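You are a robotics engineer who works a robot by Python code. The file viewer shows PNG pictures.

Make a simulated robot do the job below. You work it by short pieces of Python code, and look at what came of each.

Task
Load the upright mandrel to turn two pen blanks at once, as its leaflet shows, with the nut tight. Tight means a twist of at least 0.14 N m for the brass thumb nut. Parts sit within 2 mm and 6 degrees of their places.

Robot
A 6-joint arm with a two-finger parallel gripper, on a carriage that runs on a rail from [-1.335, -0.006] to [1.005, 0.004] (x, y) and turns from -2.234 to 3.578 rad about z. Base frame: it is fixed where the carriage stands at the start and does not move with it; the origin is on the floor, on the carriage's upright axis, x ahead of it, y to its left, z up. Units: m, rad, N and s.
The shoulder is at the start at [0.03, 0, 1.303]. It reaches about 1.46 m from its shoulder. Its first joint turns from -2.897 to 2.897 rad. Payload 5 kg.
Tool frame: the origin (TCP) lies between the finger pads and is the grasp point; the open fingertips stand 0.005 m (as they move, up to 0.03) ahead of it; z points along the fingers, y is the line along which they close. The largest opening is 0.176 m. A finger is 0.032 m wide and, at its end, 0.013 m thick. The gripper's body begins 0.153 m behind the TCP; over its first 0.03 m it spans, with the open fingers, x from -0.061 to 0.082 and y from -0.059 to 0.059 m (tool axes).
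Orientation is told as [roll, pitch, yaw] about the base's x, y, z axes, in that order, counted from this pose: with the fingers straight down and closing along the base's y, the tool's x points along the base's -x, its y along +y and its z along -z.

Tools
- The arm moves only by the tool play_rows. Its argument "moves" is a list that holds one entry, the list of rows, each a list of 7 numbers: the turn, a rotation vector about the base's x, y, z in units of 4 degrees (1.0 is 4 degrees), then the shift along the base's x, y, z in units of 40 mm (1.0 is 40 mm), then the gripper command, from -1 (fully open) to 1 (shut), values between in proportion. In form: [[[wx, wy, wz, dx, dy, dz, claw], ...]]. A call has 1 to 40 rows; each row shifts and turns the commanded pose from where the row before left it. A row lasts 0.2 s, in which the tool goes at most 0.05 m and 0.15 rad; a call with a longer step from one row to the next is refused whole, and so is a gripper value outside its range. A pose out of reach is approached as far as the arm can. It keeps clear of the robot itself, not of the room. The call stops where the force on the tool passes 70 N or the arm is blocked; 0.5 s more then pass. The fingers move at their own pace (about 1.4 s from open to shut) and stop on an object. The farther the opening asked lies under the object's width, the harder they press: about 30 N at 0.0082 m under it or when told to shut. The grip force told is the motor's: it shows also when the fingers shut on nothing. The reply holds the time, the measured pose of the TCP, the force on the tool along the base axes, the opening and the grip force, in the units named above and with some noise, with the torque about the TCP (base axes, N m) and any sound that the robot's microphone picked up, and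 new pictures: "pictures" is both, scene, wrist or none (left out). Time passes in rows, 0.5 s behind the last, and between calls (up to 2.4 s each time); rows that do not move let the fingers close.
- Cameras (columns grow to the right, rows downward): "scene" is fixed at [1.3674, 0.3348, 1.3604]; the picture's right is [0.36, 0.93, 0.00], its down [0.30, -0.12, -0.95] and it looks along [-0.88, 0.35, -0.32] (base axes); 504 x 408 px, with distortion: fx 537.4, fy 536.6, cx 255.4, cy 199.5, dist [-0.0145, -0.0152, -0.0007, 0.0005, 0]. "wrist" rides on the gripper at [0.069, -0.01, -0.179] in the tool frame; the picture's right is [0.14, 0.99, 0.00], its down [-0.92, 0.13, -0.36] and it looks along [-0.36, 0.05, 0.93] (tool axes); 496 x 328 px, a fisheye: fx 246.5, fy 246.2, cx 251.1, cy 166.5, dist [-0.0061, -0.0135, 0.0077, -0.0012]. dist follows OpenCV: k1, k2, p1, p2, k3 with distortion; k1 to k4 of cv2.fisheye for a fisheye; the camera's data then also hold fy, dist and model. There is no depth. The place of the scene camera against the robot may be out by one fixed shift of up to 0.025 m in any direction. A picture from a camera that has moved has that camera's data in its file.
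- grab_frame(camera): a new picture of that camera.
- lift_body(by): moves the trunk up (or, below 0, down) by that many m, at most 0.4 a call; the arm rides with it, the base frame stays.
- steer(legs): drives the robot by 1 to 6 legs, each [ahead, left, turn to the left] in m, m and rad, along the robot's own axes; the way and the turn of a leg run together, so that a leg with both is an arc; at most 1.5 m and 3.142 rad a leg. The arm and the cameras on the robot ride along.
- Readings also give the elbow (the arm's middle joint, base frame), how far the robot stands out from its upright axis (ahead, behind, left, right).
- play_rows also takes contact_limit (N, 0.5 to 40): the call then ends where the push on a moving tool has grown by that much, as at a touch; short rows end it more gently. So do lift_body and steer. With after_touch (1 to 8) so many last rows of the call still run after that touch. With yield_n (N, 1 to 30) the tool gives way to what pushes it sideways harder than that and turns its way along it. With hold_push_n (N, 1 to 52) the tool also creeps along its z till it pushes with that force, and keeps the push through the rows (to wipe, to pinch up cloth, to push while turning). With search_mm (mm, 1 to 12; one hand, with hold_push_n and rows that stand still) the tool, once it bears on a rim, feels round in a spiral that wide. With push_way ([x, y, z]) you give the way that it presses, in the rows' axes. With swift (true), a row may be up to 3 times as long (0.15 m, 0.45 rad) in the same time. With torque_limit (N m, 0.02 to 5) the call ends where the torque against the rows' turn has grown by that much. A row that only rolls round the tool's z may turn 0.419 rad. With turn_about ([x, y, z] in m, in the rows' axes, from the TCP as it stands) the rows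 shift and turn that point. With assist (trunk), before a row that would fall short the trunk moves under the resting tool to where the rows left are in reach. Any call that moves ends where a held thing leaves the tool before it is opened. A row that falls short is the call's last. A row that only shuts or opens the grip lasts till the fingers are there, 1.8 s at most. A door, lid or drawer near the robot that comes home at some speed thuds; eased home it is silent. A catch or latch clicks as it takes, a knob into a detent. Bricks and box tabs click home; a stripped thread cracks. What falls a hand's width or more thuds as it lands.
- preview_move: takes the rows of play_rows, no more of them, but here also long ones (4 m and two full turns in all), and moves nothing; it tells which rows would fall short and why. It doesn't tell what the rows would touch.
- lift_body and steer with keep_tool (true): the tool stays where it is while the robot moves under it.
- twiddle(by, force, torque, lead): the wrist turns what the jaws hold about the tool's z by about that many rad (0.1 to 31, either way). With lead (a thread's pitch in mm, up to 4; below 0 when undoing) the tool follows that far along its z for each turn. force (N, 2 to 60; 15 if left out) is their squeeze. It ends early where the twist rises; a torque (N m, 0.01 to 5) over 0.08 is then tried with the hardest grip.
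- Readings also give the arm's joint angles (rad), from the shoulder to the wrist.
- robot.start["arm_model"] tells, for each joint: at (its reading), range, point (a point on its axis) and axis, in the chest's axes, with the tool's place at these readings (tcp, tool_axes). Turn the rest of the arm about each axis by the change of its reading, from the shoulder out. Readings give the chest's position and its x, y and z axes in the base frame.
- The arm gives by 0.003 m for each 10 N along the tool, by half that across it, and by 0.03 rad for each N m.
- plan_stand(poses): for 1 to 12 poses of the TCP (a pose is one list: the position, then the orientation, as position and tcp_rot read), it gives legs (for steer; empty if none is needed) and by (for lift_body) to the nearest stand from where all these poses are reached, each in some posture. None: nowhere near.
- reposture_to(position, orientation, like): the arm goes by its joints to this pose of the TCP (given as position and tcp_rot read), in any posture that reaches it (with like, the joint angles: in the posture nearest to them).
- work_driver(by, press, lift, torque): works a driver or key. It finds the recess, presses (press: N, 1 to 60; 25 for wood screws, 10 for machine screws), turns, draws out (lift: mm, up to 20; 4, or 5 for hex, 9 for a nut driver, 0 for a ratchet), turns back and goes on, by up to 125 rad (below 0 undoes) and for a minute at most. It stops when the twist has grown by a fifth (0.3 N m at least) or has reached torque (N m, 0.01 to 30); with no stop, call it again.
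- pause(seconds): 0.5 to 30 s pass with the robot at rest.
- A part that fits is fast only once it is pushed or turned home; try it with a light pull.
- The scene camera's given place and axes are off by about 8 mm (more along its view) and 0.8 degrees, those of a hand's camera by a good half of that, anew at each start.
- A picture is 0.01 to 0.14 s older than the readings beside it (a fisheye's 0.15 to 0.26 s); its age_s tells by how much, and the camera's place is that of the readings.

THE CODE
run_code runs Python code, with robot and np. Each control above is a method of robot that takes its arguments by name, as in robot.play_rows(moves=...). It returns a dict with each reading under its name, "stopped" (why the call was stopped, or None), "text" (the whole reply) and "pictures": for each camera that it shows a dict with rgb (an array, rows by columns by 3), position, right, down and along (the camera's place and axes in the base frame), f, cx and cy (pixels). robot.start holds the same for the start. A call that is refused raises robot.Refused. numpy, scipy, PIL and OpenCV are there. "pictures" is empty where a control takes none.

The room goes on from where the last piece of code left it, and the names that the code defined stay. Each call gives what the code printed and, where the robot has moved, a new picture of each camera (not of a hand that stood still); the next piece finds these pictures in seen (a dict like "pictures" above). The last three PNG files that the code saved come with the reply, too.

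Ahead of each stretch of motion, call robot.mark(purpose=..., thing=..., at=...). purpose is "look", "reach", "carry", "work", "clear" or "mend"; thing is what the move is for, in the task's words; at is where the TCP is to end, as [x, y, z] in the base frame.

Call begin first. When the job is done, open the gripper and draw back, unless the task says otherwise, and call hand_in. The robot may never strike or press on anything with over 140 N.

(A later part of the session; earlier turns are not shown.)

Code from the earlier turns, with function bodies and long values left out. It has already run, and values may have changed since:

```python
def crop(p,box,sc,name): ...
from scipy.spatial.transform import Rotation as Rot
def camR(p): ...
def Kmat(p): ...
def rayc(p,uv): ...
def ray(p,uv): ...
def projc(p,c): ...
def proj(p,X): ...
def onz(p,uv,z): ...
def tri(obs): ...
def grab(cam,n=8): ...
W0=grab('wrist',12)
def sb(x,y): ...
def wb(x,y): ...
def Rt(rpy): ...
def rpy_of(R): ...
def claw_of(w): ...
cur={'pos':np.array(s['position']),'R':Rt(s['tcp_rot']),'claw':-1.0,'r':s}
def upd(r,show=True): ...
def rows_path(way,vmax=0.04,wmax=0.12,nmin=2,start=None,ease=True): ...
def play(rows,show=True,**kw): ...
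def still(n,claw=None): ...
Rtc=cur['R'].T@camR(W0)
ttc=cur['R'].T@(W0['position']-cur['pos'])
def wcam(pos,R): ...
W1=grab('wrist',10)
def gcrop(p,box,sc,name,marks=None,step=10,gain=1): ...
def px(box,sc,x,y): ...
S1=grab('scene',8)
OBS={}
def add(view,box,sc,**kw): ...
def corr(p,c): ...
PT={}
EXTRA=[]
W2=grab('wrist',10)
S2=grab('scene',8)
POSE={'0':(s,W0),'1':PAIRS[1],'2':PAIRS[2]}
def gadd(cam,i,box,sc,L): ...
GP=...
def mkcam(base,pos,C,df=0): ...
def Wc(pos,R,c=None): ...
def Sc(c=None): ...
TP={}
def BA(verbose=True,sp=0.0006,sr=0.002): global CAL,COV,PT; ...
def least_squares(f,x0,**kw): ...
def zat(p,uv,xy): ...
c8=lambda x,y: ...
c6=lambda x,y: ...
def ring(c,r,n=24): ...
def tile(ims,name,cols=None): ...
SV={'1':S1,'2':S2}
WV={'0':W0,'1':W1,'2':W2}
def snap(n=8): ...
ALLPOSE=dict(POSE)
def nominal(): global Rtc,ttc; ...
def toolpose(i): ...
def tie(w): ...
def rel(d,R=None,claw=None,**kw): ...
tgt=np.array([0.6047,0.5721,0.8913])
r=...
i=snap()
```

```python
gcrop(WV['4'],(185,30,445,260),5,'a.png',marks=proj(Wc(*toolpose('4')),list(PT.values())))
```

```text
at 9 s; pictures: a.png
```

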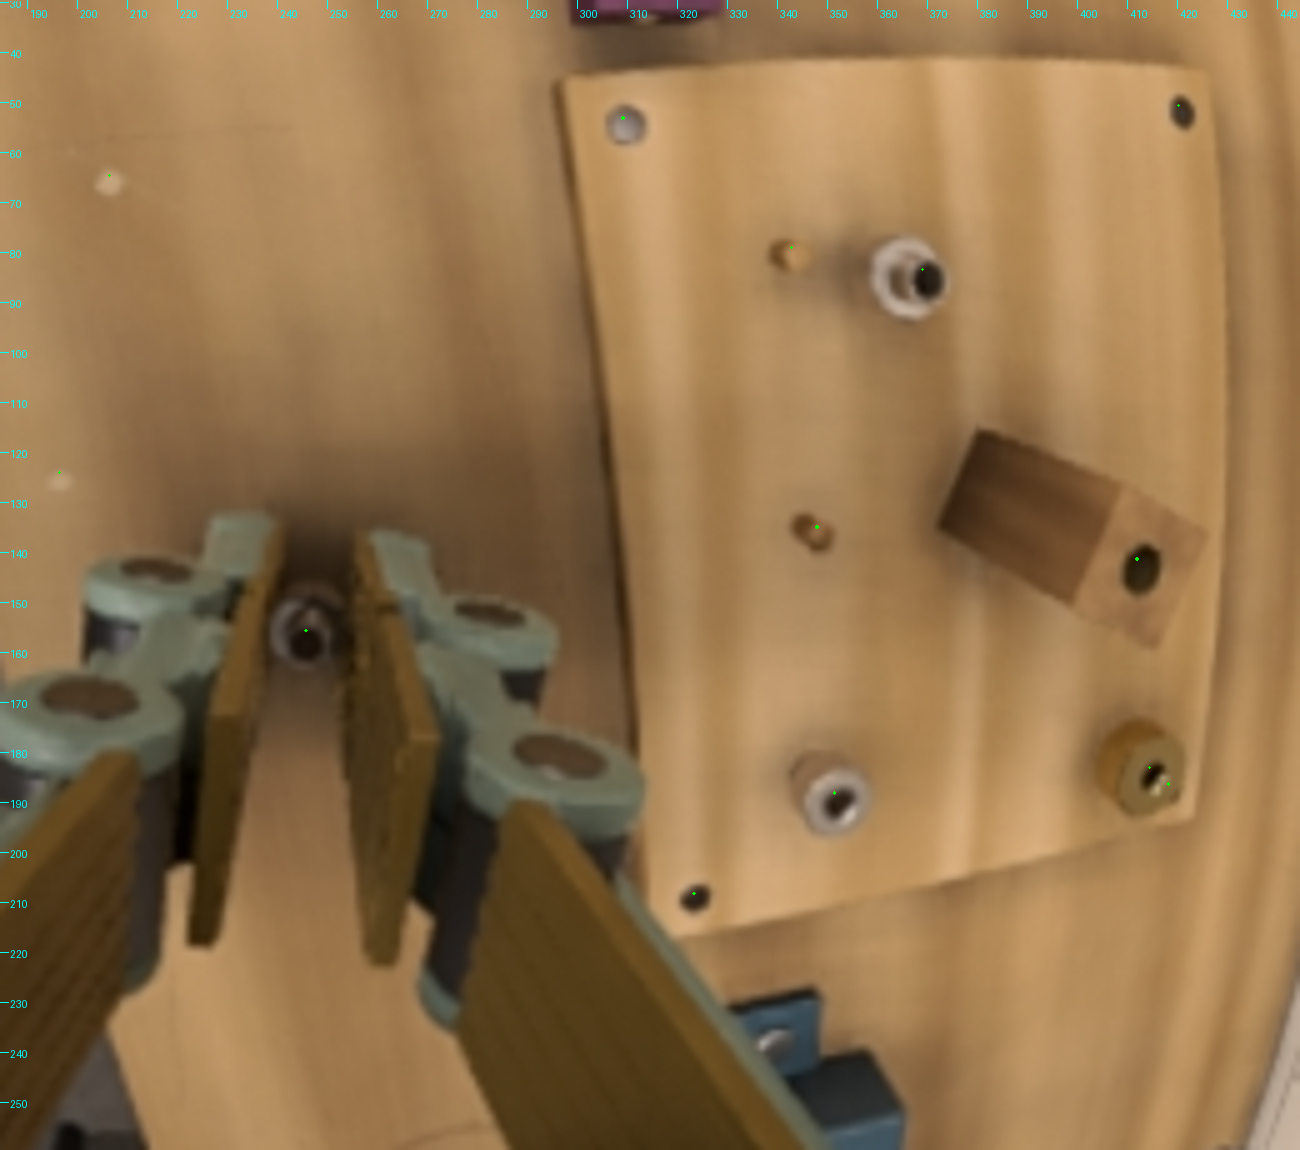

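```python
POSE['4']=ALLPOSE['4']
add('W4',(185,30),5,b2=(928,280),b3=(839,803),brown=(1141,569),nut=(1155,779),h1=(627,124),h3=(1182,112),h2=(695,898),spot=(110,183),spot2=(60,481),sc1=(775,1042))
add('W4',(210,110),10,b1=(361,488))
gadd('S','4',(175,220),10,[('A14',-1,-1,272,361),('A14',-1,1,591,354),('B14',-1,-1,289,630),('B14',-1,1,587,622)])
gadd('W','4',(185,30),5,[('A14',1,1,561,757),('B14',1,1,490,614),('A14',1,-1,89,697),('B14',1,-1,157,571)])
for k in 'AB': GP[k+'14']=GP[k+'40']-[0,0.013,0.001]
EXTRA.append(tie('14'))
for k in [k for k in OBS if k[1] in('p1','p2')]: OBS.pop(k)
BA(sp=0.0008)
def intool(i,X,T=None): p,R=T or TP.get(i) or toolpose(i);return (np.array(X)-p)@R
print('b1 in tool',intool('4',PT['b1']))
def bez(ctrl,R=None,claw=None,m=24,rs=(0,1),cs=(0,1)):
    from scipy.special import comb
    P=np.array([cur['pos']]+[np.array(c,float) for c in ctrl]);n=len(P)-1
    rv=Rot.from_matrix((cur['R'] if R is None else R)@cur['R'].T).as_rotvec();c1=cur['claw'] if claw is None else claw;W=[]
    for t in np.linspace(0,1,m+1)[1:]:
        b=np.array([comb(n,k)*t**k*(1-t)**(n-k) for k in range(n+1)])
        fr=np.clip((t-rs[0])/(rs[1]-rs[0]),0,1);fc=np.clip((t-cs[0])/(cs[1]-cs[0]),0,1)
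        W.append((b@P,Rot.from_rotvec(rv*fr).as_matrix()@cur['R'],cur['claw']+fc*(c1-cur['claw'])))
    return W
h=np.r_[PT['tip'][:2],PT['tip'][2]+0.031+0.012]
robot.mark(purpose="carry",thing="bottom bushing",at=[*map(float,h[:2]),0.931])
r=play(rows_path(bez([(0.605,0.573,1.02),(0.70,0.62,1.12),h],R=Rt([0,0,-0.45]),rs=(0.1,0.9)),vmax=0.035))
i=snap()
gcrop(WV[i],(170,0,370,200),5,'a.png',marks=proj(Wc(*toolpose(i)),list(PT.values())))
gcrop(SV[i],(270,155,360,265),10,'b.png',marks=proj(Sc(),list(PT.values())))
```

```text
cal [ 0.0005  0.0104  0.0014 -0.0001  0.002  -0.0097 -0.0182 -0.0035 -0.0065  0.0104  0.0041 -0.0216 -0.0021 -0.0002] 
sd  [0.0022 0.0012 0.0012 0.0006 0.0002 0.0009 0.0026 0.0023 0.0014 0.004  0.0023 0.0028 0.0022 0.0047] rms 0.7348441023639549
b1 [0.6054 0.5718 0.8765] [0.6 0.5 0.9] {'W1': 0.2, 'W0': 0.2, 'S': 0.1, 'W2': 0.3, 'W3': 0.5, 'W4': 0.4}
b2 [0.5533 0.6815 0.8954] [0.6 0.7 1. ] {'W1': 0.3, 'W0': 0.3, 'S': 0.0, 'W2': 0.1, 'W3': 0.1, 'W4': 0.2}
b3 [0.6486 0.6651 0.8879] [0.6 0.6 0.9] {'W1': 0.2, 'W0': 0.2, 'S': 0.1, 'W2': 0.2, 'W3': 0.2, 'W4': 0.2}
brown [0.5985 0.7074 0.9212] [0.6 0.7 0.9] {'W1': 0.1, 'W0': 0.2, 'S': 0.1, 'W2': 0.2, 'W3': 0.2, 'W4': 0.1}
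collar [0.7689 0.6611 0.8998] [0.9 0.7 1. ] {'W0': 0.3, 'S': 0.2}
h1 [0.5242 0.6394 0.8725] [0.6 0.6 0.9] {'W1': 0.2, 'W0': 0.4, 'S': 0.1, 'W2': 0.0, 'W3': 0.3, 'W4': 0.2}
h2 [0.6739 0.6403 0.8724] [0.7 0.6 0.9] {'W0': 0.3, 'S': 0.1, 'W4': 0.2}
h3 [0.5233 0.7598 0.8724] [0.7 0.9 0.9] {'W1': 0.2, 'W0': 0.3, 'S': 0.1, 'W2': 0.1, 'W3': 0.1, 'W4': 0.2}
h4 [0.6732 0.7606 0.8725] [0.7 0.9 0.9] {'W1': 0.1, 'S': 0.1, 'W2': 0.1}
nut [0.6599 0.7435 0.8857] [0.7 0.8 0.9] {'W1': 0.1, 'W0': 0.5, 'S': 0.1, 'W2': 0.2, 'W3': 0.0, 'W4': 0.4}
sc1 [0.7245 0.662  0.8634] [2.1 1.1 2.6] {'W0': 0.1, 'W4': 0.0}
spot [0.5205 0.5508 0.8608] [0.7 0.5 1. ] {'W3': 0.3, 'W2': 0.3, 'W1': 0.2, 'S': 0.1, 'W4': 0.1}
spot2 [0.5721 0.5313 0.8611] [0.6 0.5 1. ] {'W3': 0.1, 'W1': 0.2, 'W0': 0.6, 'S': 0.1, 'W4': 0.1}
tip [0.7686 0.6609 1.0333] [0.8 0.7 0.9] {'W0': 0.4, 'S': 0.2}
0 [0.4654 0.4436 1.3228] [ 0.3106  0.2342  0.2281  0.5855 -1.6141  0.8629]
1 [0.5447 0.5194 1.2352] [-0.9272 -0.6441 -0.1362 -3.2856  2.533   3.3923]
2 [0.5994 0.5602 1.0686] [ 0.0275  0.6118 -0.9198 -0.9663 -0.3417 -2.6177]
3 [0.6063 0.5699 0.9259] [ 1.3192 -0.2721  1.6274  3.3417  0.3735 -1.6002]
4 [0.6035 0.5727 0.8908] [-0.7507  0.062  -0.757  -0.8089  1.4523 -0.2424]
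{'A40': array([ 0.0171,  0.0392, -0.0661]), 'B40': array([ 0.0173,  0.0379, -0.0162]), 'T40': array([0.0153, 0.0202, 0.0296]), 'M40': array([ 0.0156,  0.023 , -0.0621]), 'A32': array([ 0.0171,  0.0355, -0.0662]), 'B32': array([ 0.0173,  0.0342, -0.0163]), 'T32': array([0.0153, 0.0165, 0.0295]), 'A14': array([ 0.0173,  0.0258, -0.0685]), 'B14': array([ 0.0174,  0.0245, -0.0186])}
[0.1 0.1 0.3 0.1 0.4 0.1 0.3 0.4 0.5 0.4 0.6 0.1 0.3 0.2 0.  0.3 0.2 0.2 0.2 0.2 0.2 0.1 0.3 0.  0.3 0.1 0.1 0.1 0.1 0.5 0.6 0.1 0.2 0.3 0.2 0.1 0.1
 0.2 0.1]
b1 in tool [-0.0021 -0.0003  0.0144]
t: 11.2
position: [0.7681, 0.6618, 1.0744]
tcp_rot: [-0.005, 0.0, -0.451]
ft_force: [0.2, 0.3, 0.4]
moment: [0.01, -0.02, -0.01]
width: 0.0139
grip_force: 29.3
joint angles: [-0.731, 0.997, 0.0, 1.127, -0.003, 1.021, 1.185]
joints allow a turn about the tool's z of: [1.745, -4.189]
chest position: [0.0006, -0.0005, 1.3024]
snap 5 [0.769  0.6618 1.0756] [-0.0047 -0.0022 -0.4508]
at 11 s; pictures: scene, wrist, a.png, b.png
```

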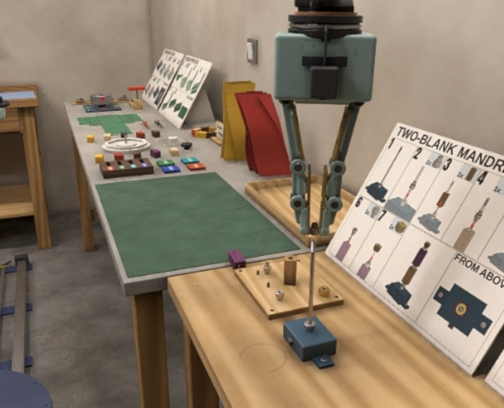

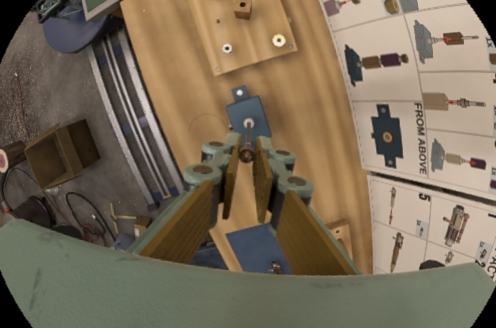

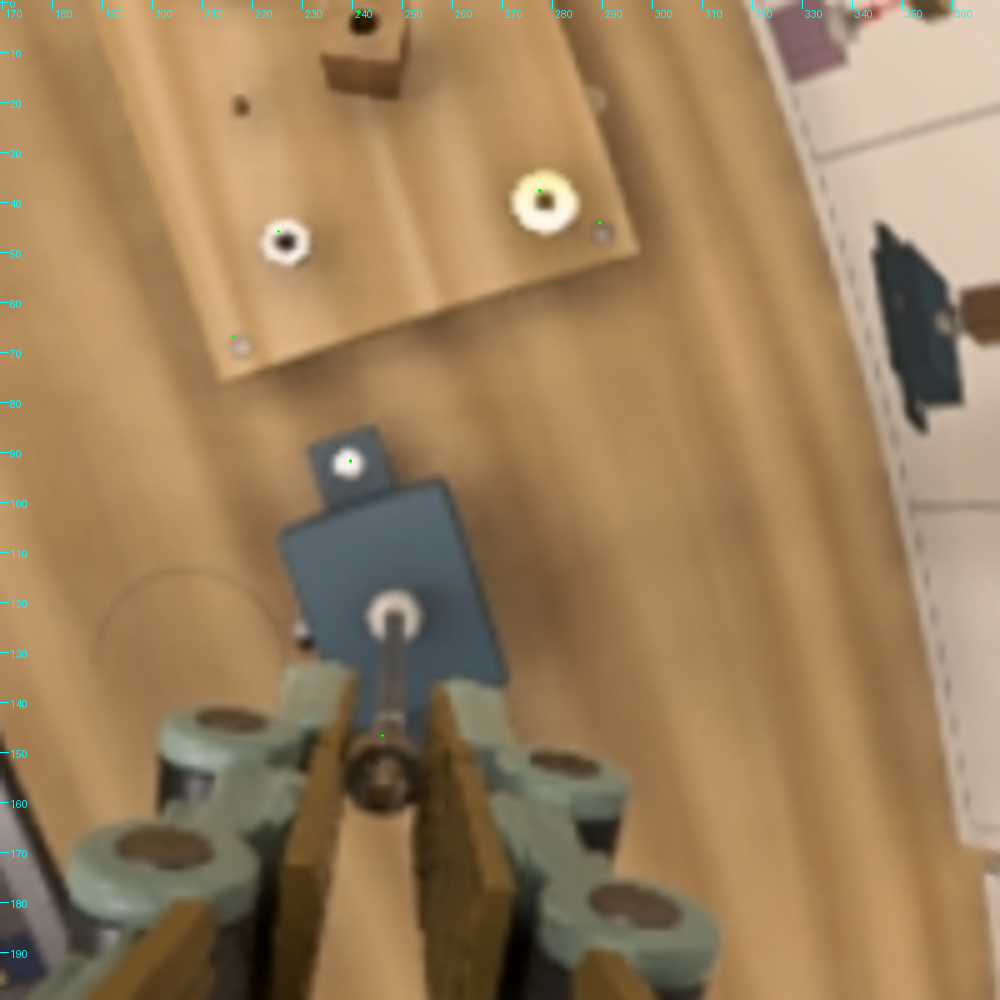

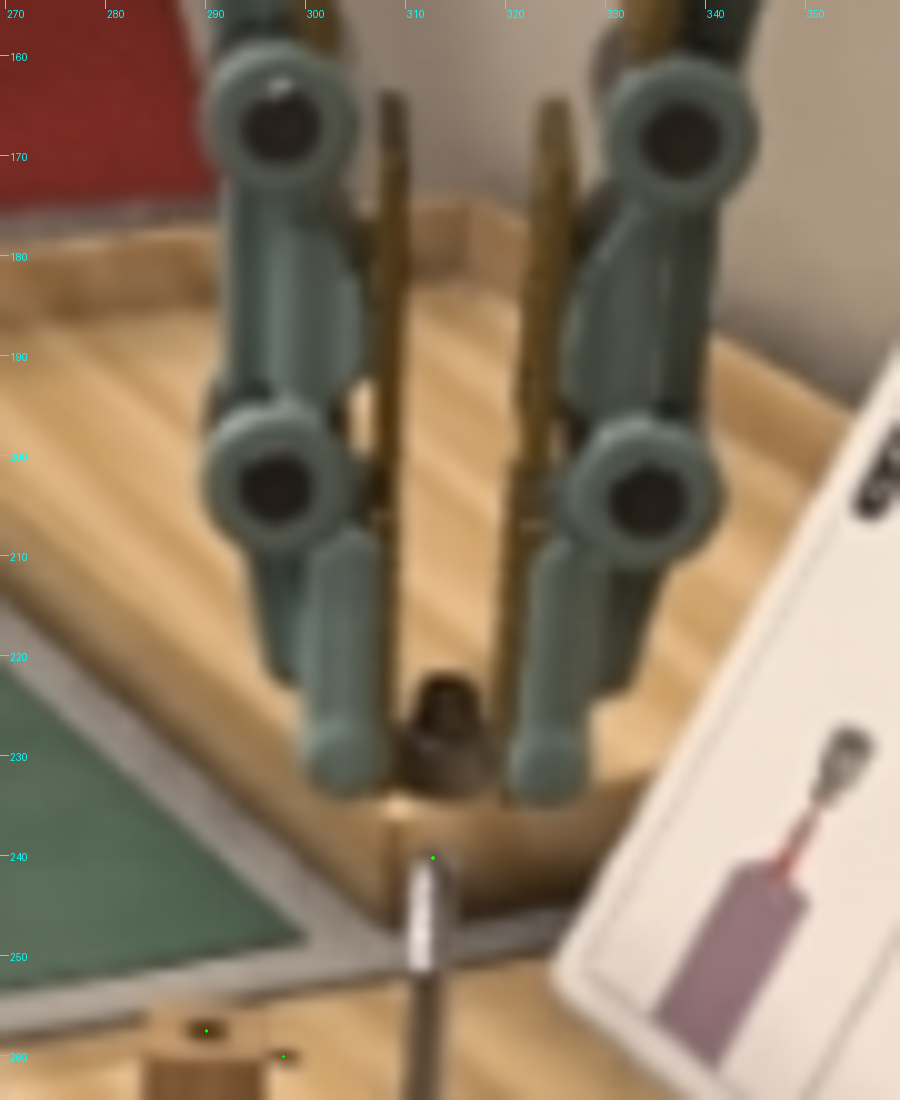

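```python
POSE['5']=ALLPOSE['5']
add('W5',(170,0),5,b3=(286,242),brown=(363,23),nut=(545,202),h2=(239,346),h4=(602,233),sc1=(349,463),collar=(394,616))
gadd('S','5',(270,155),10,[('A14',-1,-1,281,126),('A14',-1,1,681,139),('B14',-1,-1,275,487),('B14',-1,1,645,499)])
gadd('W','5',(170,0),5,[('A14',1,1,636,907),('B14',1,1,565,764),('A14',1,-1,164,847),('B14',1,-1,232,721)])
BA(sp=0.0008)
print('b1 in tool',intool('4',PT['b1']),'tip in tool',intool('5',PT['tip']),'collar',intool('5',PT['collar']))
def cyl(c,r,z0,z1,R=np.eye(3),n=20): return np.array(c)+np.r_[ring((0,0,z0),r,n),ring((0,0,z1),r,n)]@R.T
b=intool('4',PT['b1']);p,R=TP['5'];B=p+R@b
M=np.r_[cyl(B,0.007,-0.0075,-0.0155),ring(B,0.004,12),cyl(PT['tip'],0.0031,0,-0.017,n=12),ring(PT['collar'],0.008)]
tile([gcrop(WV['5'],(228,112,268,168),18,None,marks=proj(Wc(p,R),M),gain=1.4),gcrop(SV['5'],(295,210,335,266),18,None,marks=proj(Sc(),M),gain=1.4)],'a.png')
print(B,PT['tip'],rpy_of(R),rpy_of(TP['4'][1]))
```

```text
cal [ 0.0021  0.0099  0.0018 -0.0003  0.002  -0.0097 -0.0217 -0.0008 -0.0066  0.0096  0.002  -0.0182 -0.0042 -0.001 ] 
sd  [0.0021 0.0011 0.001  0.0006 0.0002 0.0009 0.0022 0.0018 0.0013 0.0036 0.0021 0.0025 0.0021 0.0045] rms 0.7581142402254714
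b1 [0.6054 0.5718 0.8759] [0.6 0.5 0.9] {'W1': 0.2, 'W0': 0.3, 'S': 0.1, 'W2': 0.3, 'W3': 0.5, 'W4': 0.4}
b2 [0.5532 0.6821 0.8946] [0.6 0.6 1. ] {'W1': 0.3, 'W0': 0.3, 'S': 0.0, 'W2': 0.1, 'W3': 0.1, 'W4': 0.2}
b3 [0.649  0.6655 0.8871] [0.6 0.5 0.9] {'W1': 0.1, 'W0': 0.3, 'S': 0.3, 'W2': 0.1, 'W3': 0.3, 'W4': 0.1, 'W5': 0.4}
brown [0.5987 0.7078 0.9207] [0.5 0.6 0.9] {'W1': 0.1, 'W0': 0.3, 'S': 0.1, 'W2': 0.2, 'W3': 0.1, 'W4': 0.1, 'W5': 0.2}
collar [0.7687 0.6614 0.8993] [0.7 0.6 0.9] {'W0': 0.4, 'S': 0.2, 'W5': 0.2}
h1 [0.524  0.6398 0.8717] [0.6 0.5 0.9] {'W1': 0.2, 'W0': 0.4, 'S': 0.1, 'W2': 0.0, 'W3': 0.3, 'W4': 0.2}
h2 [0.6741 0.6405 0.8717] [0.6 0.5 0.9] {'W0': 0.3, 'S': 0.1, 'W4': 0.2, 'W5': 0.1}
h3 [0.5231 0.7608 0.8716] [0.7 0.8 0.9] {'W1': 0.2, 'W0': 0.3, 'S': 0.2, 'W2': 0.1, 'W3': 0.1, 'W4': 0.1}
h4 [0.6735 0.761  0.8718] [0.6 0.7 0.9] {'W1': 0.2, 'S': 0.1, 'W2': 0.3, 'W5': 0.3}
nut [0.6602 0.7441 0.885 ] [0.6 0.7 0.9] {'W1': 0.1, 'W0': 0.5, 'S': 0.1, 'W2': 0.2, 'W3': 0.0, 'W4': 0.4, 'W5': 0.1}
sc1 [0.722  0.6611 0.8661] [0.7 0.6 1.1] {'W0': 0.3, 'W4': 0.0, 'W5': 0.2}
spot [0.5201 0.5507 0.8599] [0.6 0.5 1. ] {'W3': 0.3, 'W2': 0.4, 'W1': 0.2, 'S': 0.1, 'W4': 0.1}
spot2 [0.572  0.5311 0.8604] [0.6 0.5 0.9] {'W3': 0.1, 'W1': 0.2, 'W0': 0.5, 'S': 0.2, 'W4': 0.0}
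tip [0.7684 0.6611 1.0335] [0.7 0.6 0.9] {'W0': 0.4, 'S': 0.2}
0 [0.4657 0.4437 1.3226] [ 0.5937  0.3512  0.1561  0.7527 -2.1763  1.0055]
1 [0.5449 0.5192 1.2354] [-0.766  -0.8812  0.2048 -3.1023  1.6508  2.9573]
2 [0.5995 0.5601 1.0687] [ 0.1728  0.4182 -0.6713 -0.7096 -1.1148 -3.1857]
3 [0.6063 0.5699 0.9255] [ 1.3826 -0.3245  1.4092  3.575  -0.1702 -1.9325]
4 [0.6035 0.5727 0.8904] [-0.7691  0.0835 -1.036  -0.795   0.8176 -0.488 ]
5 [0.7676 0.6619 1.0754] [-0.6329  0.3489 -0.0267 -1.5956  4.5168  0.5336]
{'A40': array([ 0.0171,  0.0392, -0.0664]), 'B40': array([ 0.0174,  0.038 , -0.0164]), 'T40': array([0.0154, 0.0202, 0.0296]), 'M40': array([ 0.0156,  0.0231, -0.0624]), 'A32': array([ 0.0171,  0.0355, -0.0664]), 'B32': array([ 0.0173,  0.0343, -0.0165]), 'T32': array([0.0154, 0.0165, 0.0296]), 'A14': array([ 0.0172,  0.0258, -0.0686]), 'B14': array([ 0.0174,  0.0246, -0.0187])}
[0.1 0.1 0.4 0.1 0.5 0.1 0.4 0.4 0.5 0.4 0.6 0.1 0.3 0.2 0.  0.3 0.3 0.3 0.2 0.2 0.3 0.2 0.3 0.  0.3 0.1 0.1 0.1 0.1 0.6 0.6 0.1 0.2 0.3 0.2 0.1 0.1
 0.2 0.1 0.1 0.1 0.2 0.1 0.1 0.1 0.2 0.1]
b1 in tool [-0.0021 -0.0004  0.0145] tip in tool [-0.0012 -0.      0.0419] collar [-0.0015  0.0015  0.1761]
[0.7692 0.6605 1.0609] [0.7684 0.6611 1.0335] [-0.0081  0.0016 -0.4503] [ 0.0017  0.0007 -0.301 ]
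at 11 s; pictures: a.png
```

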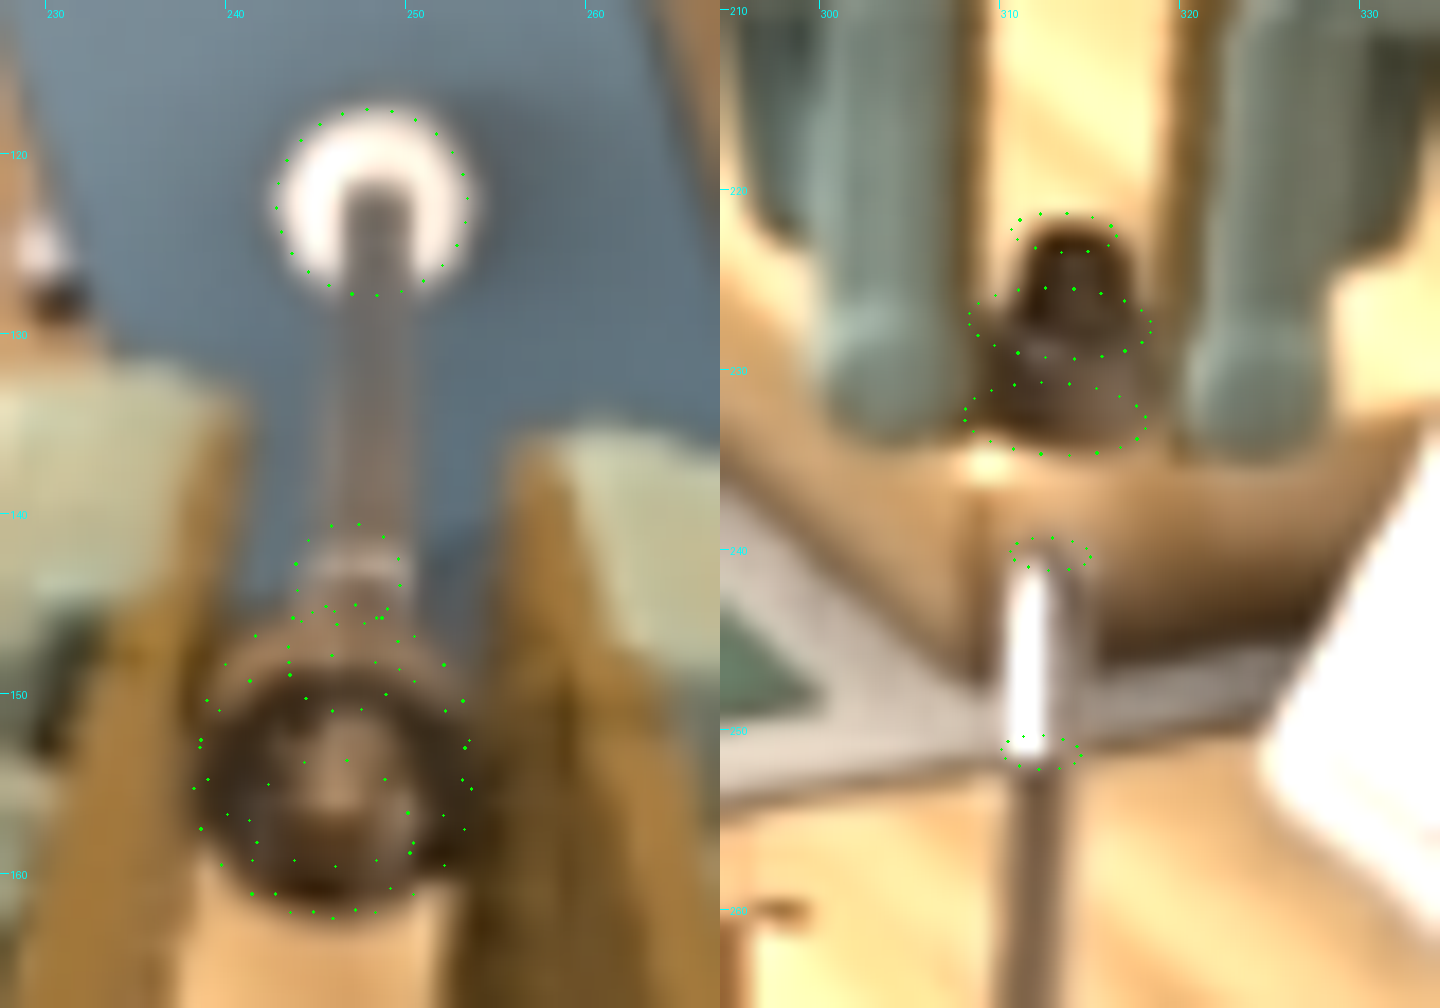

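```python
def goto_fit(i,ptool,X,Rn,**kw):
    """rows that bring tool point ptool to world X with tool orientation Rn, using the fitted pose of snap i"""
    p,R=TP[i];Xs=np.array(X,float).reshape(-1,3)
    return rows_path([(x-Rn@ptool,Rn,None) for x in Xs],start=(p,R,cur['claw']),**kw)
bt=np.array([-0.0021,0,0.030]);tip=PT['tip'].copy()
rows=goto_fit('5',bt,[tip+[0,0,0.006],tip+[0,0,-0.014]],Rt([-0.001,0.001,-0.45]),vmax=0.003)
r=play(rows+still(2),contact_limit=4)
i=snap()
tile([gcrop(WV[i],(218,102,278,178),10,None,gain=1.3),gcrop(SV[i],(285,200,345,276),10,None,gain=1.3)],'a.png')
```

```text
t: 13.9
position: [0.7669, 0.6624, 1.0497]
tcp_rot: [0.006, 0.0, -0.453]
ft_force: [-1.7, 0.4, -0.5]
mean force: [-1.62, 0.42, -0.26]
moment: [0.03, -0.01, -0.02]
width: 0.0139
grip_force: 29.4
joint angles: [-0.731, 1.014, 0.0, 1.152, 0.003, 0.972, 1.182]
joints allow a turn about the tool's z of: [1.745, -4.189]
chest position: [0.0006, -0.0004, 1.3024]
snap 6 [0.7685 0.6615 1.0496] [ 0.0042 -0.0004 -0.452 ]
at 14 s; pictures: scene, wrist, a.png
```

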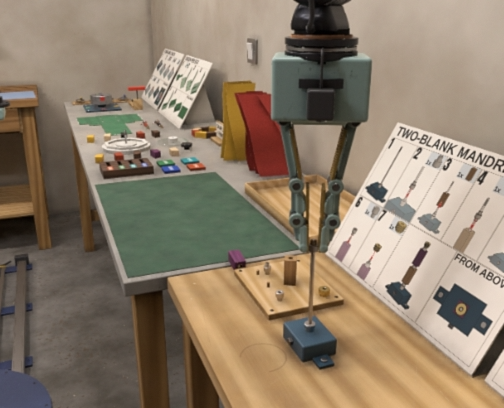

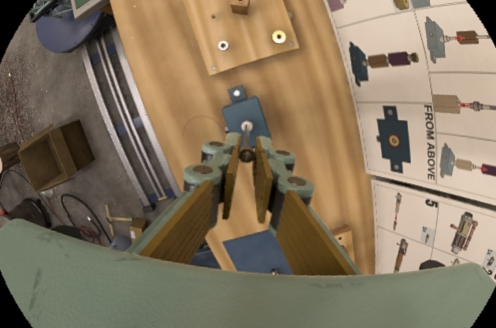

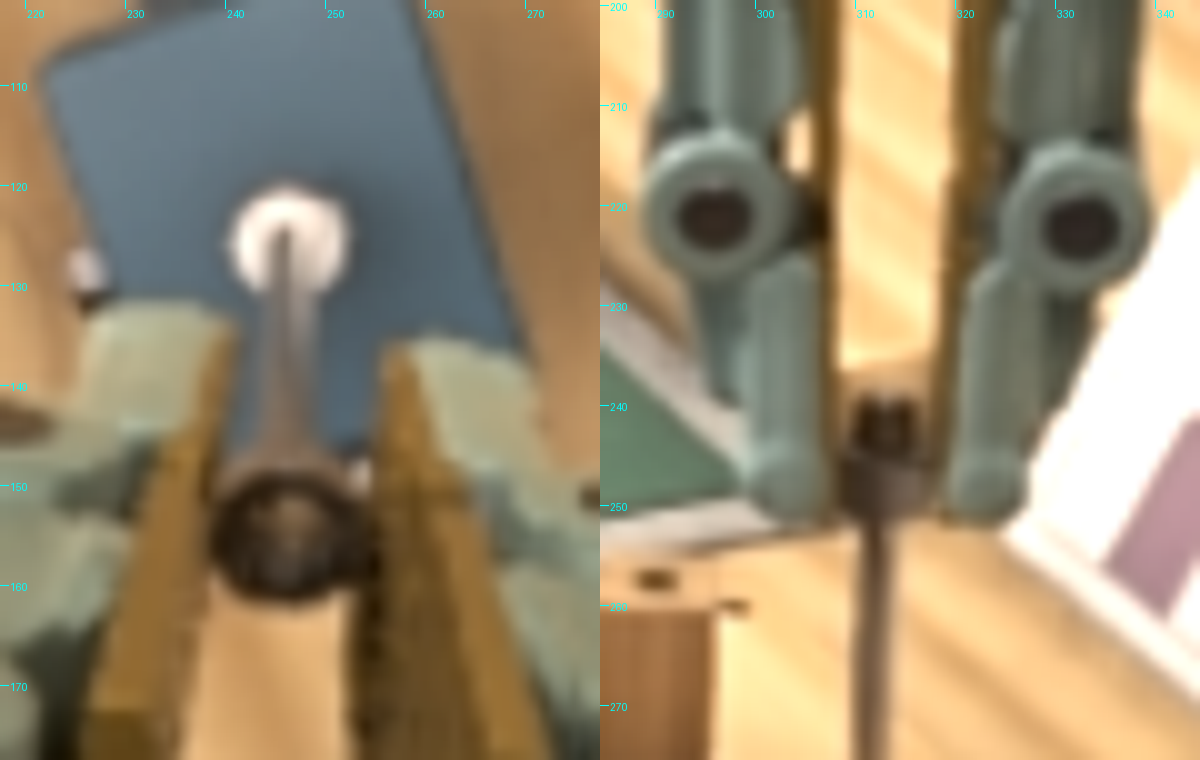

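```python
rows=rel([-0.0001,0.0002,-0.116],vmax=0.005,ease=False)+rel([0,0,-0.006],vmax=0.0012,ease=False)
r=play(rows,contact_limit=6)
i=snap()
tile([gcrop(WV[i],(218,122,278,198),10,None,gain=1.3),gcrop(SV[i],(280,270,340,346),10,None,gain=1.3)],'a.png')
```

```text
t: 20.1
position: [0.7677, 0.6616, 0.9305]
tcp_rot: [0.006, -0.001, -0.453]
ft_force: [-0.6, -0.1, 4.7]
moment: [-0.05, 0.02, 0.0]
width: 0.0139
grip_force: 29.5
joint angles: [-0.731, 1.129, 0.0, 1.161, 0.0, 0.846, 1.183]
joints allow a turn about the tool's z of: [1.745, -4.189]
chest position: [0.0005, -0.0006, 1.3024]
snap 7 [0.7676 0.6632 0.9302] [ 0.0045 -0.0015 -0.4508]
at 20 s; pictures: scene, wrist, a.png
```

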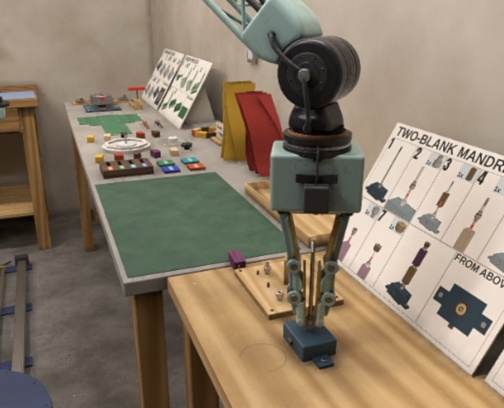

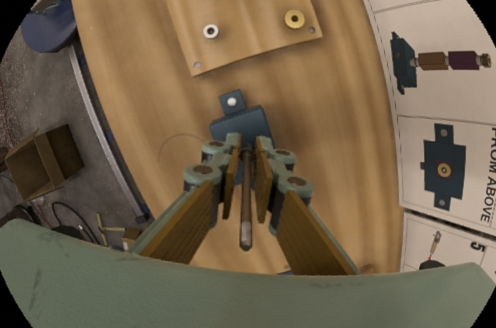

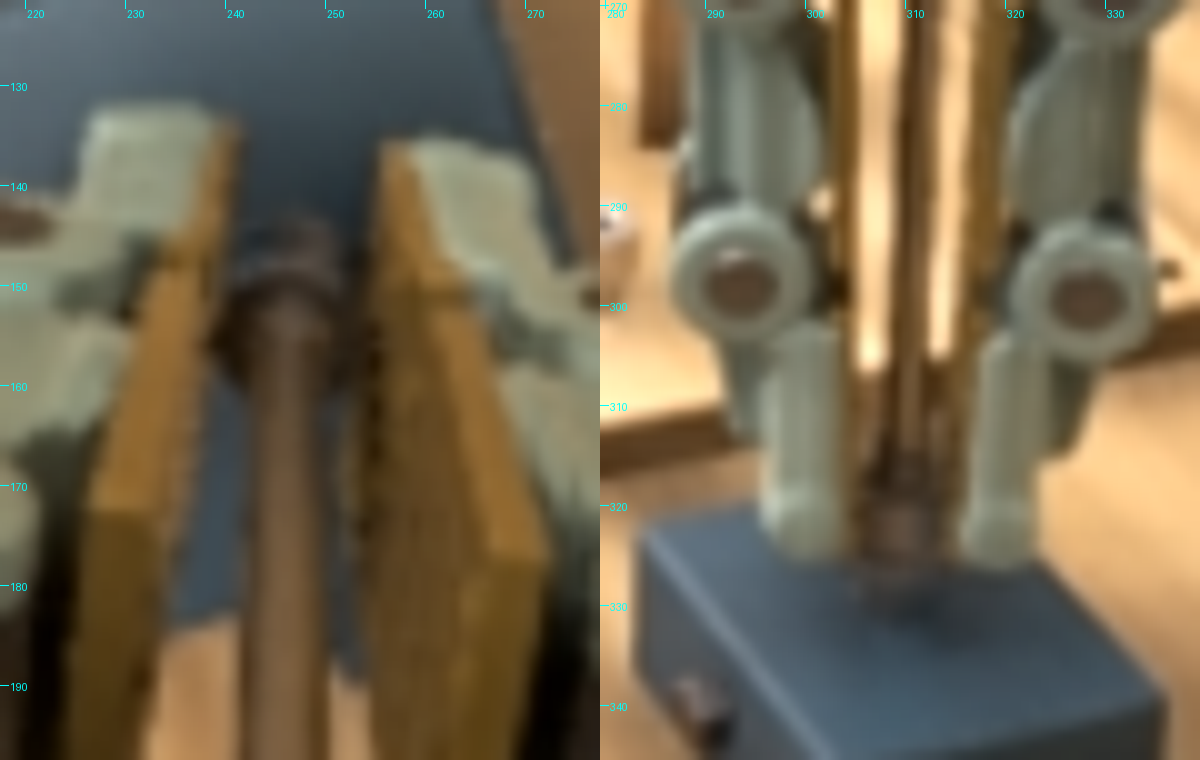

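```python
C4=Wc(*TP['4']);C3=Wc(*TP['3']);C5=Wc(*TP['5'])
def ang(a,b): d=b-a;return np.degrees(np.arctan2(d[1],d[0])).round(1),round(np.linalg.norm(d)*1000,1)
zt=PT['brown'][2]
q=[onz(C4,px((185,30),5,*u),zt) for u in [(1122,484),(1208,535),(1158,652),(1073,606)]];print(np.mean(q,0),[ang(q[k],q[(k+1)%4]) for k in range(4)])
q=[onz(C3,px((200,0),5,*u),zt) for u in [(946,575),(1031,620),(988,723),(907,679)]];print(np.mean(q,0),[ang(q[k],q[(k+1)%4]) for k in range(4)])
q=[onz(C4,px((185,30),5,*u),0.871) for u in [(979,427),(937,527)]];print(q,ang(*q))
q=[onz(C5,px((170,0),5,*u),0.889) for u in [(278,538),(443,480),(508,675)]];print(q,ang(q[0],q[1]),ang(q[1],q[2]))
q=[onz(Sc(),c6(*u),0.889) for u in [(562,617),(750,577),(880,715),(682,766)]];print(q,[ang(q[k],q[(k+1)%4]) for k in range(4)])
gcrop(WV['7'],(170,0,340,270),4.5,'a.png',marks=proj(Wc(*toolpose('7')),list(PT.values())),gain=1.3)
gcrop(WV['7'],(400,10,496,220),6,'b.png')
```

```text
[0.5988 0.7081 0.9207] [(np.float64(62.0), np.float64(22.2)), (np.float64(-27.2), np.float64(21.5)), (np.float64(-119.3), np.float64(21.9)), (np.float64(153.7), np.float64(21.0))]
[0.5989 0.7075 0.9207] [(np.float64(62.8), np.float64(22.5)), (np.float64(-27.9), np.float64(21.6)), (np.float64(-120.0), np.float64(21.8)), (np.float64(154.1), np.float64(20.5))]
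[array([0.5843, 0.7041, 0.871 ]), array([0.603, 0.694, 0.871])] (np.float64(-28.4), np.float64(21.2))
[array([0.7359, 0.6347, 0.889 ]), array([0.7345, 0.6882, 0.889 ]), array([0.7993, 0.6893, 0.889 ])] (np.float64(91.5), np.float64(53.5)) (np.float64(1.0), np.float64(64.9))
[array([0.7391, 0.6326, 0.889 ]), array([0.7392, 0.6857, 0.889 ]), array([0.8052, 0.6869, 0.889 ]), array([0.8068, 0.6333, 0.889 ])] [(np.float64(89.8), np.float64(53.1)), (np.float64(1.1), np.float64(66.0)), (np.float64(-88.3), np.float64(53.7)), (np.float64(-179.4), np.float64(67.7))]
at 20 s; pictures: a.png, b.png
```

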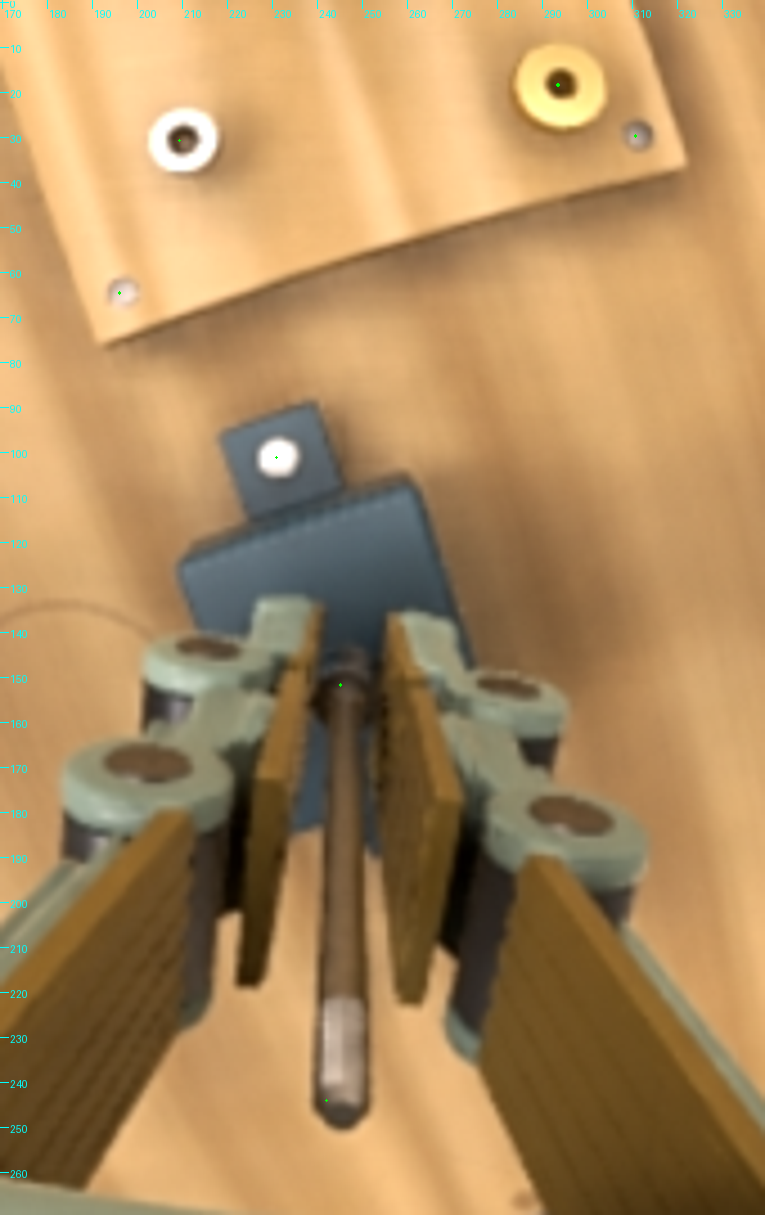

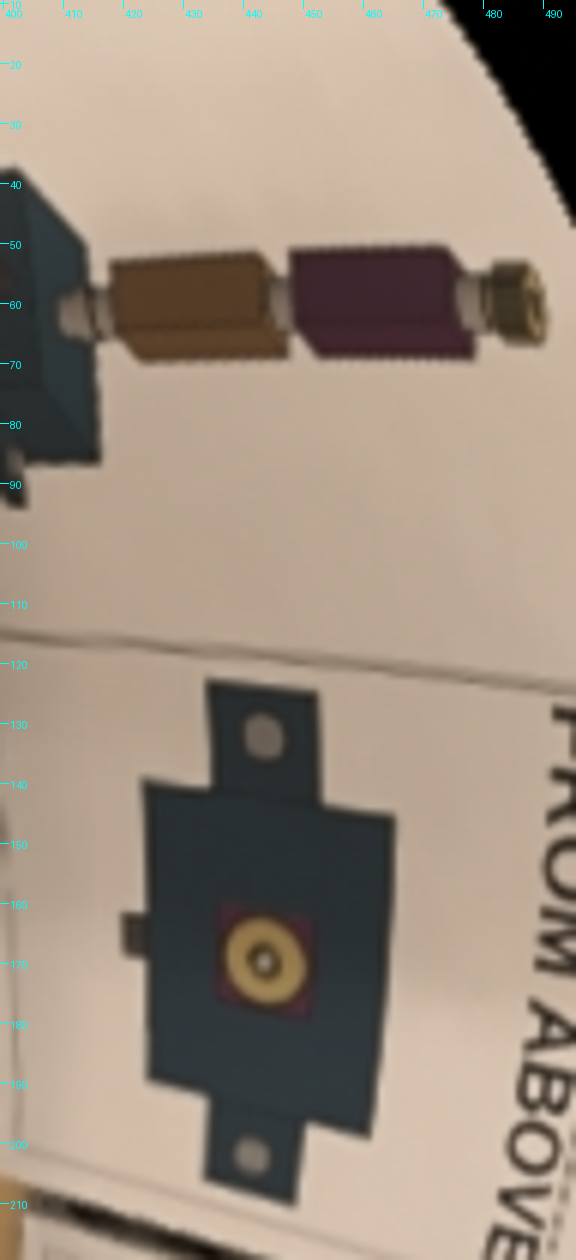

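```python
POSE['7']=ALLPOSE['7']
add('W7',(170,0),4.5,b3=(184,140),nut=(561,84),h2=(123,293),h4=(638,135),sc1=(278,457),tip=(342,1112))
gadd('S','7',(280,270),10,[('B14',-1,-1,142,285),('B14',-1,1,487,300)])
BA(False,sp=0.0008);print(PT['tip'],PT['collar'],PT['brown'],TP['7'][0],rpy_of(TP['7'][1]))
robot.mark(purpose="clear",thing="bottom bushing",at=[0.73,0.68,0.97])
r=play(still(1,claw_of(0.04)),show=False)
g=np.r_[PT['brown'][:2],0.925]
robot.mark(purpose="reach",thing="brown pen blank",at=g.tolist())
p0=cur['pos']=TP['7'][0].copy();cur['R']=toolpose('7')[1]
r=play(rows_path(bez([p0+[-0.01,0.005,0.05],(0.68,0.70,0.99),g+[0,0,0.075],g+[0,0,0.035]],R=Rt([0,0,-0.487])),vmax=0.03))
i=snap()
gcrop(WV[i],(150,40,370,220),5,'a.png',marks=proj(Wc(*toolpose(i)),list(PT.values())))
gcrop(SV[i],(245,190,345,340),7,'b.png',marks=proj(Sc(),list(PT.values())))
```

```text
cal [ 0.0004  0.0102  0.0023  0.0001  0.0018 -0.0095 -0.0217 -0.0007 -0.0071  0.011   0.0015 -0.0177 -0.0051  0.    ] 
sd  [0.0019 0.001  0.001  0.0005 0.0002 0.0009 0.002  0.0017 0.0012 0.0034 0.002  0.0024 0.002  0.0045] rms 0.7679367323148992
[0.7693 0.6613 1.0341] [0.7693 0.6616 0.8994] [0.5988 0.708  0.9207] [0.7674 0.6625 0.9304] [ 0.0071 -0.0035 -0.452 ]
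t: 23.6
position: [0.5985, 0.7069, 0.9593]
tcp_rot: [-0.001, -0.004, -0.485]
ft_force: [-0.6, 0.0, -0.4]
moment: [0.04, -0.01, -0.04]
width: 0.04
grip_force: 0.1
joint angles: [-0.894, 0.993, 0.0, 1.443, -0.005, 0.705, 1.384]
joints allow a turn about the tool's z of: [1.571, -4.363]
chest position: [0.0005, -0.0007, 1.3024]
snap 8 [0.5999 0.7075 0.9583] [ 0.0005 -0.0031 -0.4851]
at 24 s; pictures: scene, wrist, a.png, b.png
```

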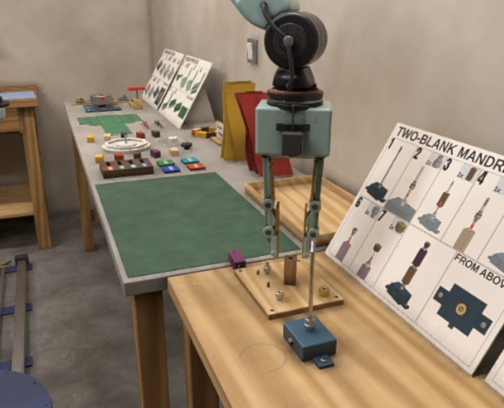

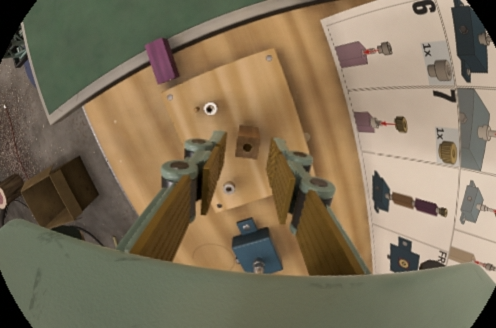

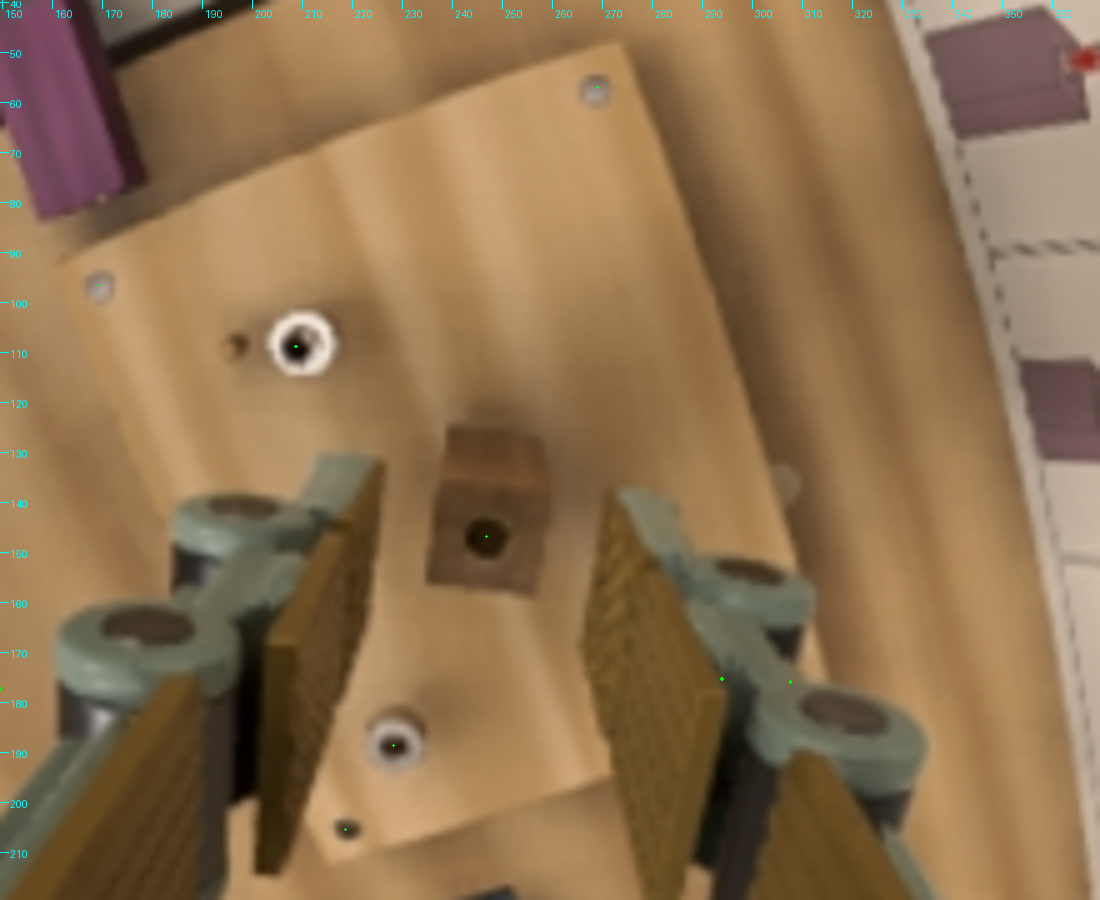

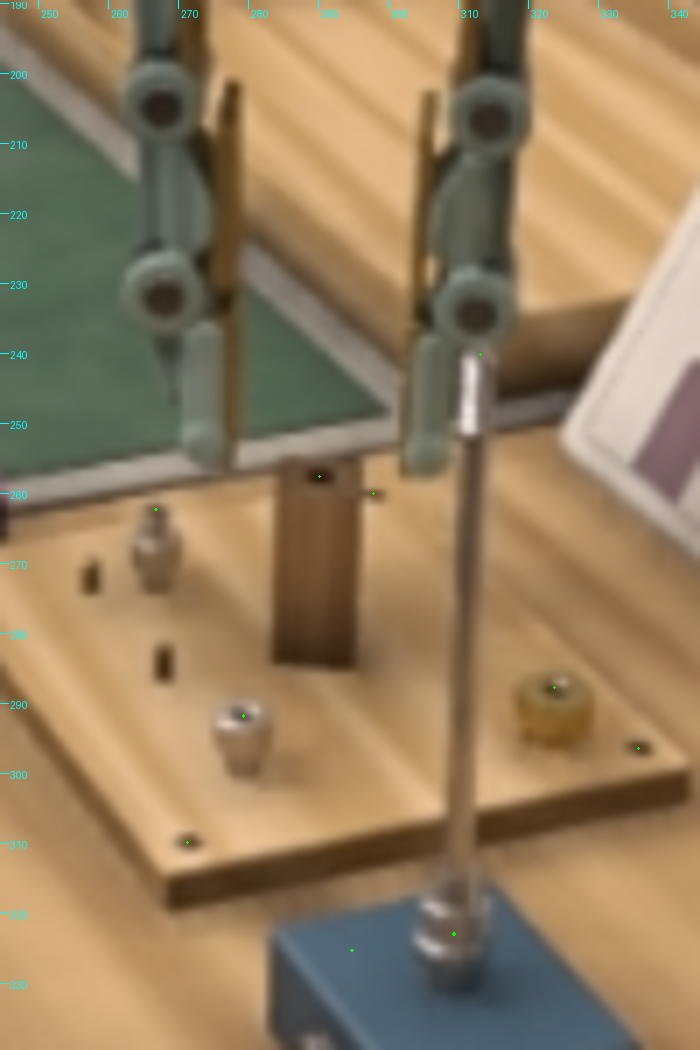

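```python
POSE['8']=ALLPOSE['8']
add('W8',(150,40),5,b2=(296,347),b3=(394,746),brown=(487,537),h1=(99,287),h3=(595,90),h2=(347,829))
gadd('S','8',(245,190),7,[('A40',-1,-1,162,106),('A40',-1,1,491,121),('B40',-1,-1,164,297),('B40',-1,1,477,313)])
BA(False,sp=0.0008);print(intool('8',PT['brown']),TP['8'][0],rpy_of(TP['8'][1]))
q=[onz(Wc(*TP['8']),px((150,40),5,*u),PT['brown'][2]) for u in [(437,478),(549,493),(535,597),(426,582)]];print([ang(q[k],q[(k+1)%4]) for k in range(4)])
r=play(goto_fit('8',np.zeros(3),np.r_[PT['brown'][:2],0.925],Rt([0,0,-0.487]),vmax=0.008),contact_limit=6)
if not r['stopped']: r=play(still(2,1.0))
i=snap()
tile([gcrop(WV[i],(208,112,288,198),8,None,gain=1.3,marks=proj(Wc(*toolpose(i)),list(PT.values()))),gcrop(SV[i],(250,210,330,296),8,None,gain=1.1)],'a.png')
```

```text
cal [-0.0001  0.0104  0.0022  0.0003  0.0017 -0.0098 -0.0222 -0.0007 -0.0067  0.0115  0.0013 -0.0171 -0.0039  0.0005] 
sd  [0.0017 0.001  0.001  0.0005 0.0002 0.0008 0.002  0.0016 0.0011 0.0034 0.0019 0.0024 0.0019 0.0044] rms 0.7574771422838432
[0.0009 0.0001 0.0387] [0.5995 0.7074 0.9591] [ 0.0024 -0.0031 -0.4867]
[(np.float64(62.0), np.float64(21.6)), (np.float64(-26.7), np.float64(21.4)), (np.float64(-118.4), np.float64(21.7)), (np.float64(153.3), np.float64(21.2))]
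t: 25.6
position: [0.597, 0.71, 0.9242]
tcp_rot: [-0.001, -0.002, -0.485]
ft_force: [0.1, 0.0, -0.2]
moment: [-0.04, -0.02, 0.02]
width: 0.04
grip_force: 0.0
joint angles: [-0.895, 1.033, 0.0, 1.438, -0.002, 0.67, 1.382]
joints allow a turn about the tool's z of: [1.571, -4.363]
chest position: [0.0007, -0.0002, 1.3023]
t: 26.5
position: [0.597, 0.7098, 0.9247]
tcp_rot: [-0.001, -0.002, -0.485]
ft_force: [0.6, -0.2, -1.2]
mean force: [0.16, -0.2, 0.04]
moment: [-0.01, 0.03, -0.01]
width: 0.022
grip_force: 29.3
joint angles: [-0.895, 1.031, 0.0, 1.438, -0.003, 0.672, 1.384]
joints allow a turn about the tool's z of: [1.571, -4.363]
chest position: [0.0007, -0.0004, 1.3024]
snap 9 [0.5988 0.7079 0.9246] [-0.0018 -0.0016 -0.4852]
at 27 s; pictures: scene, wrist, a.png
```

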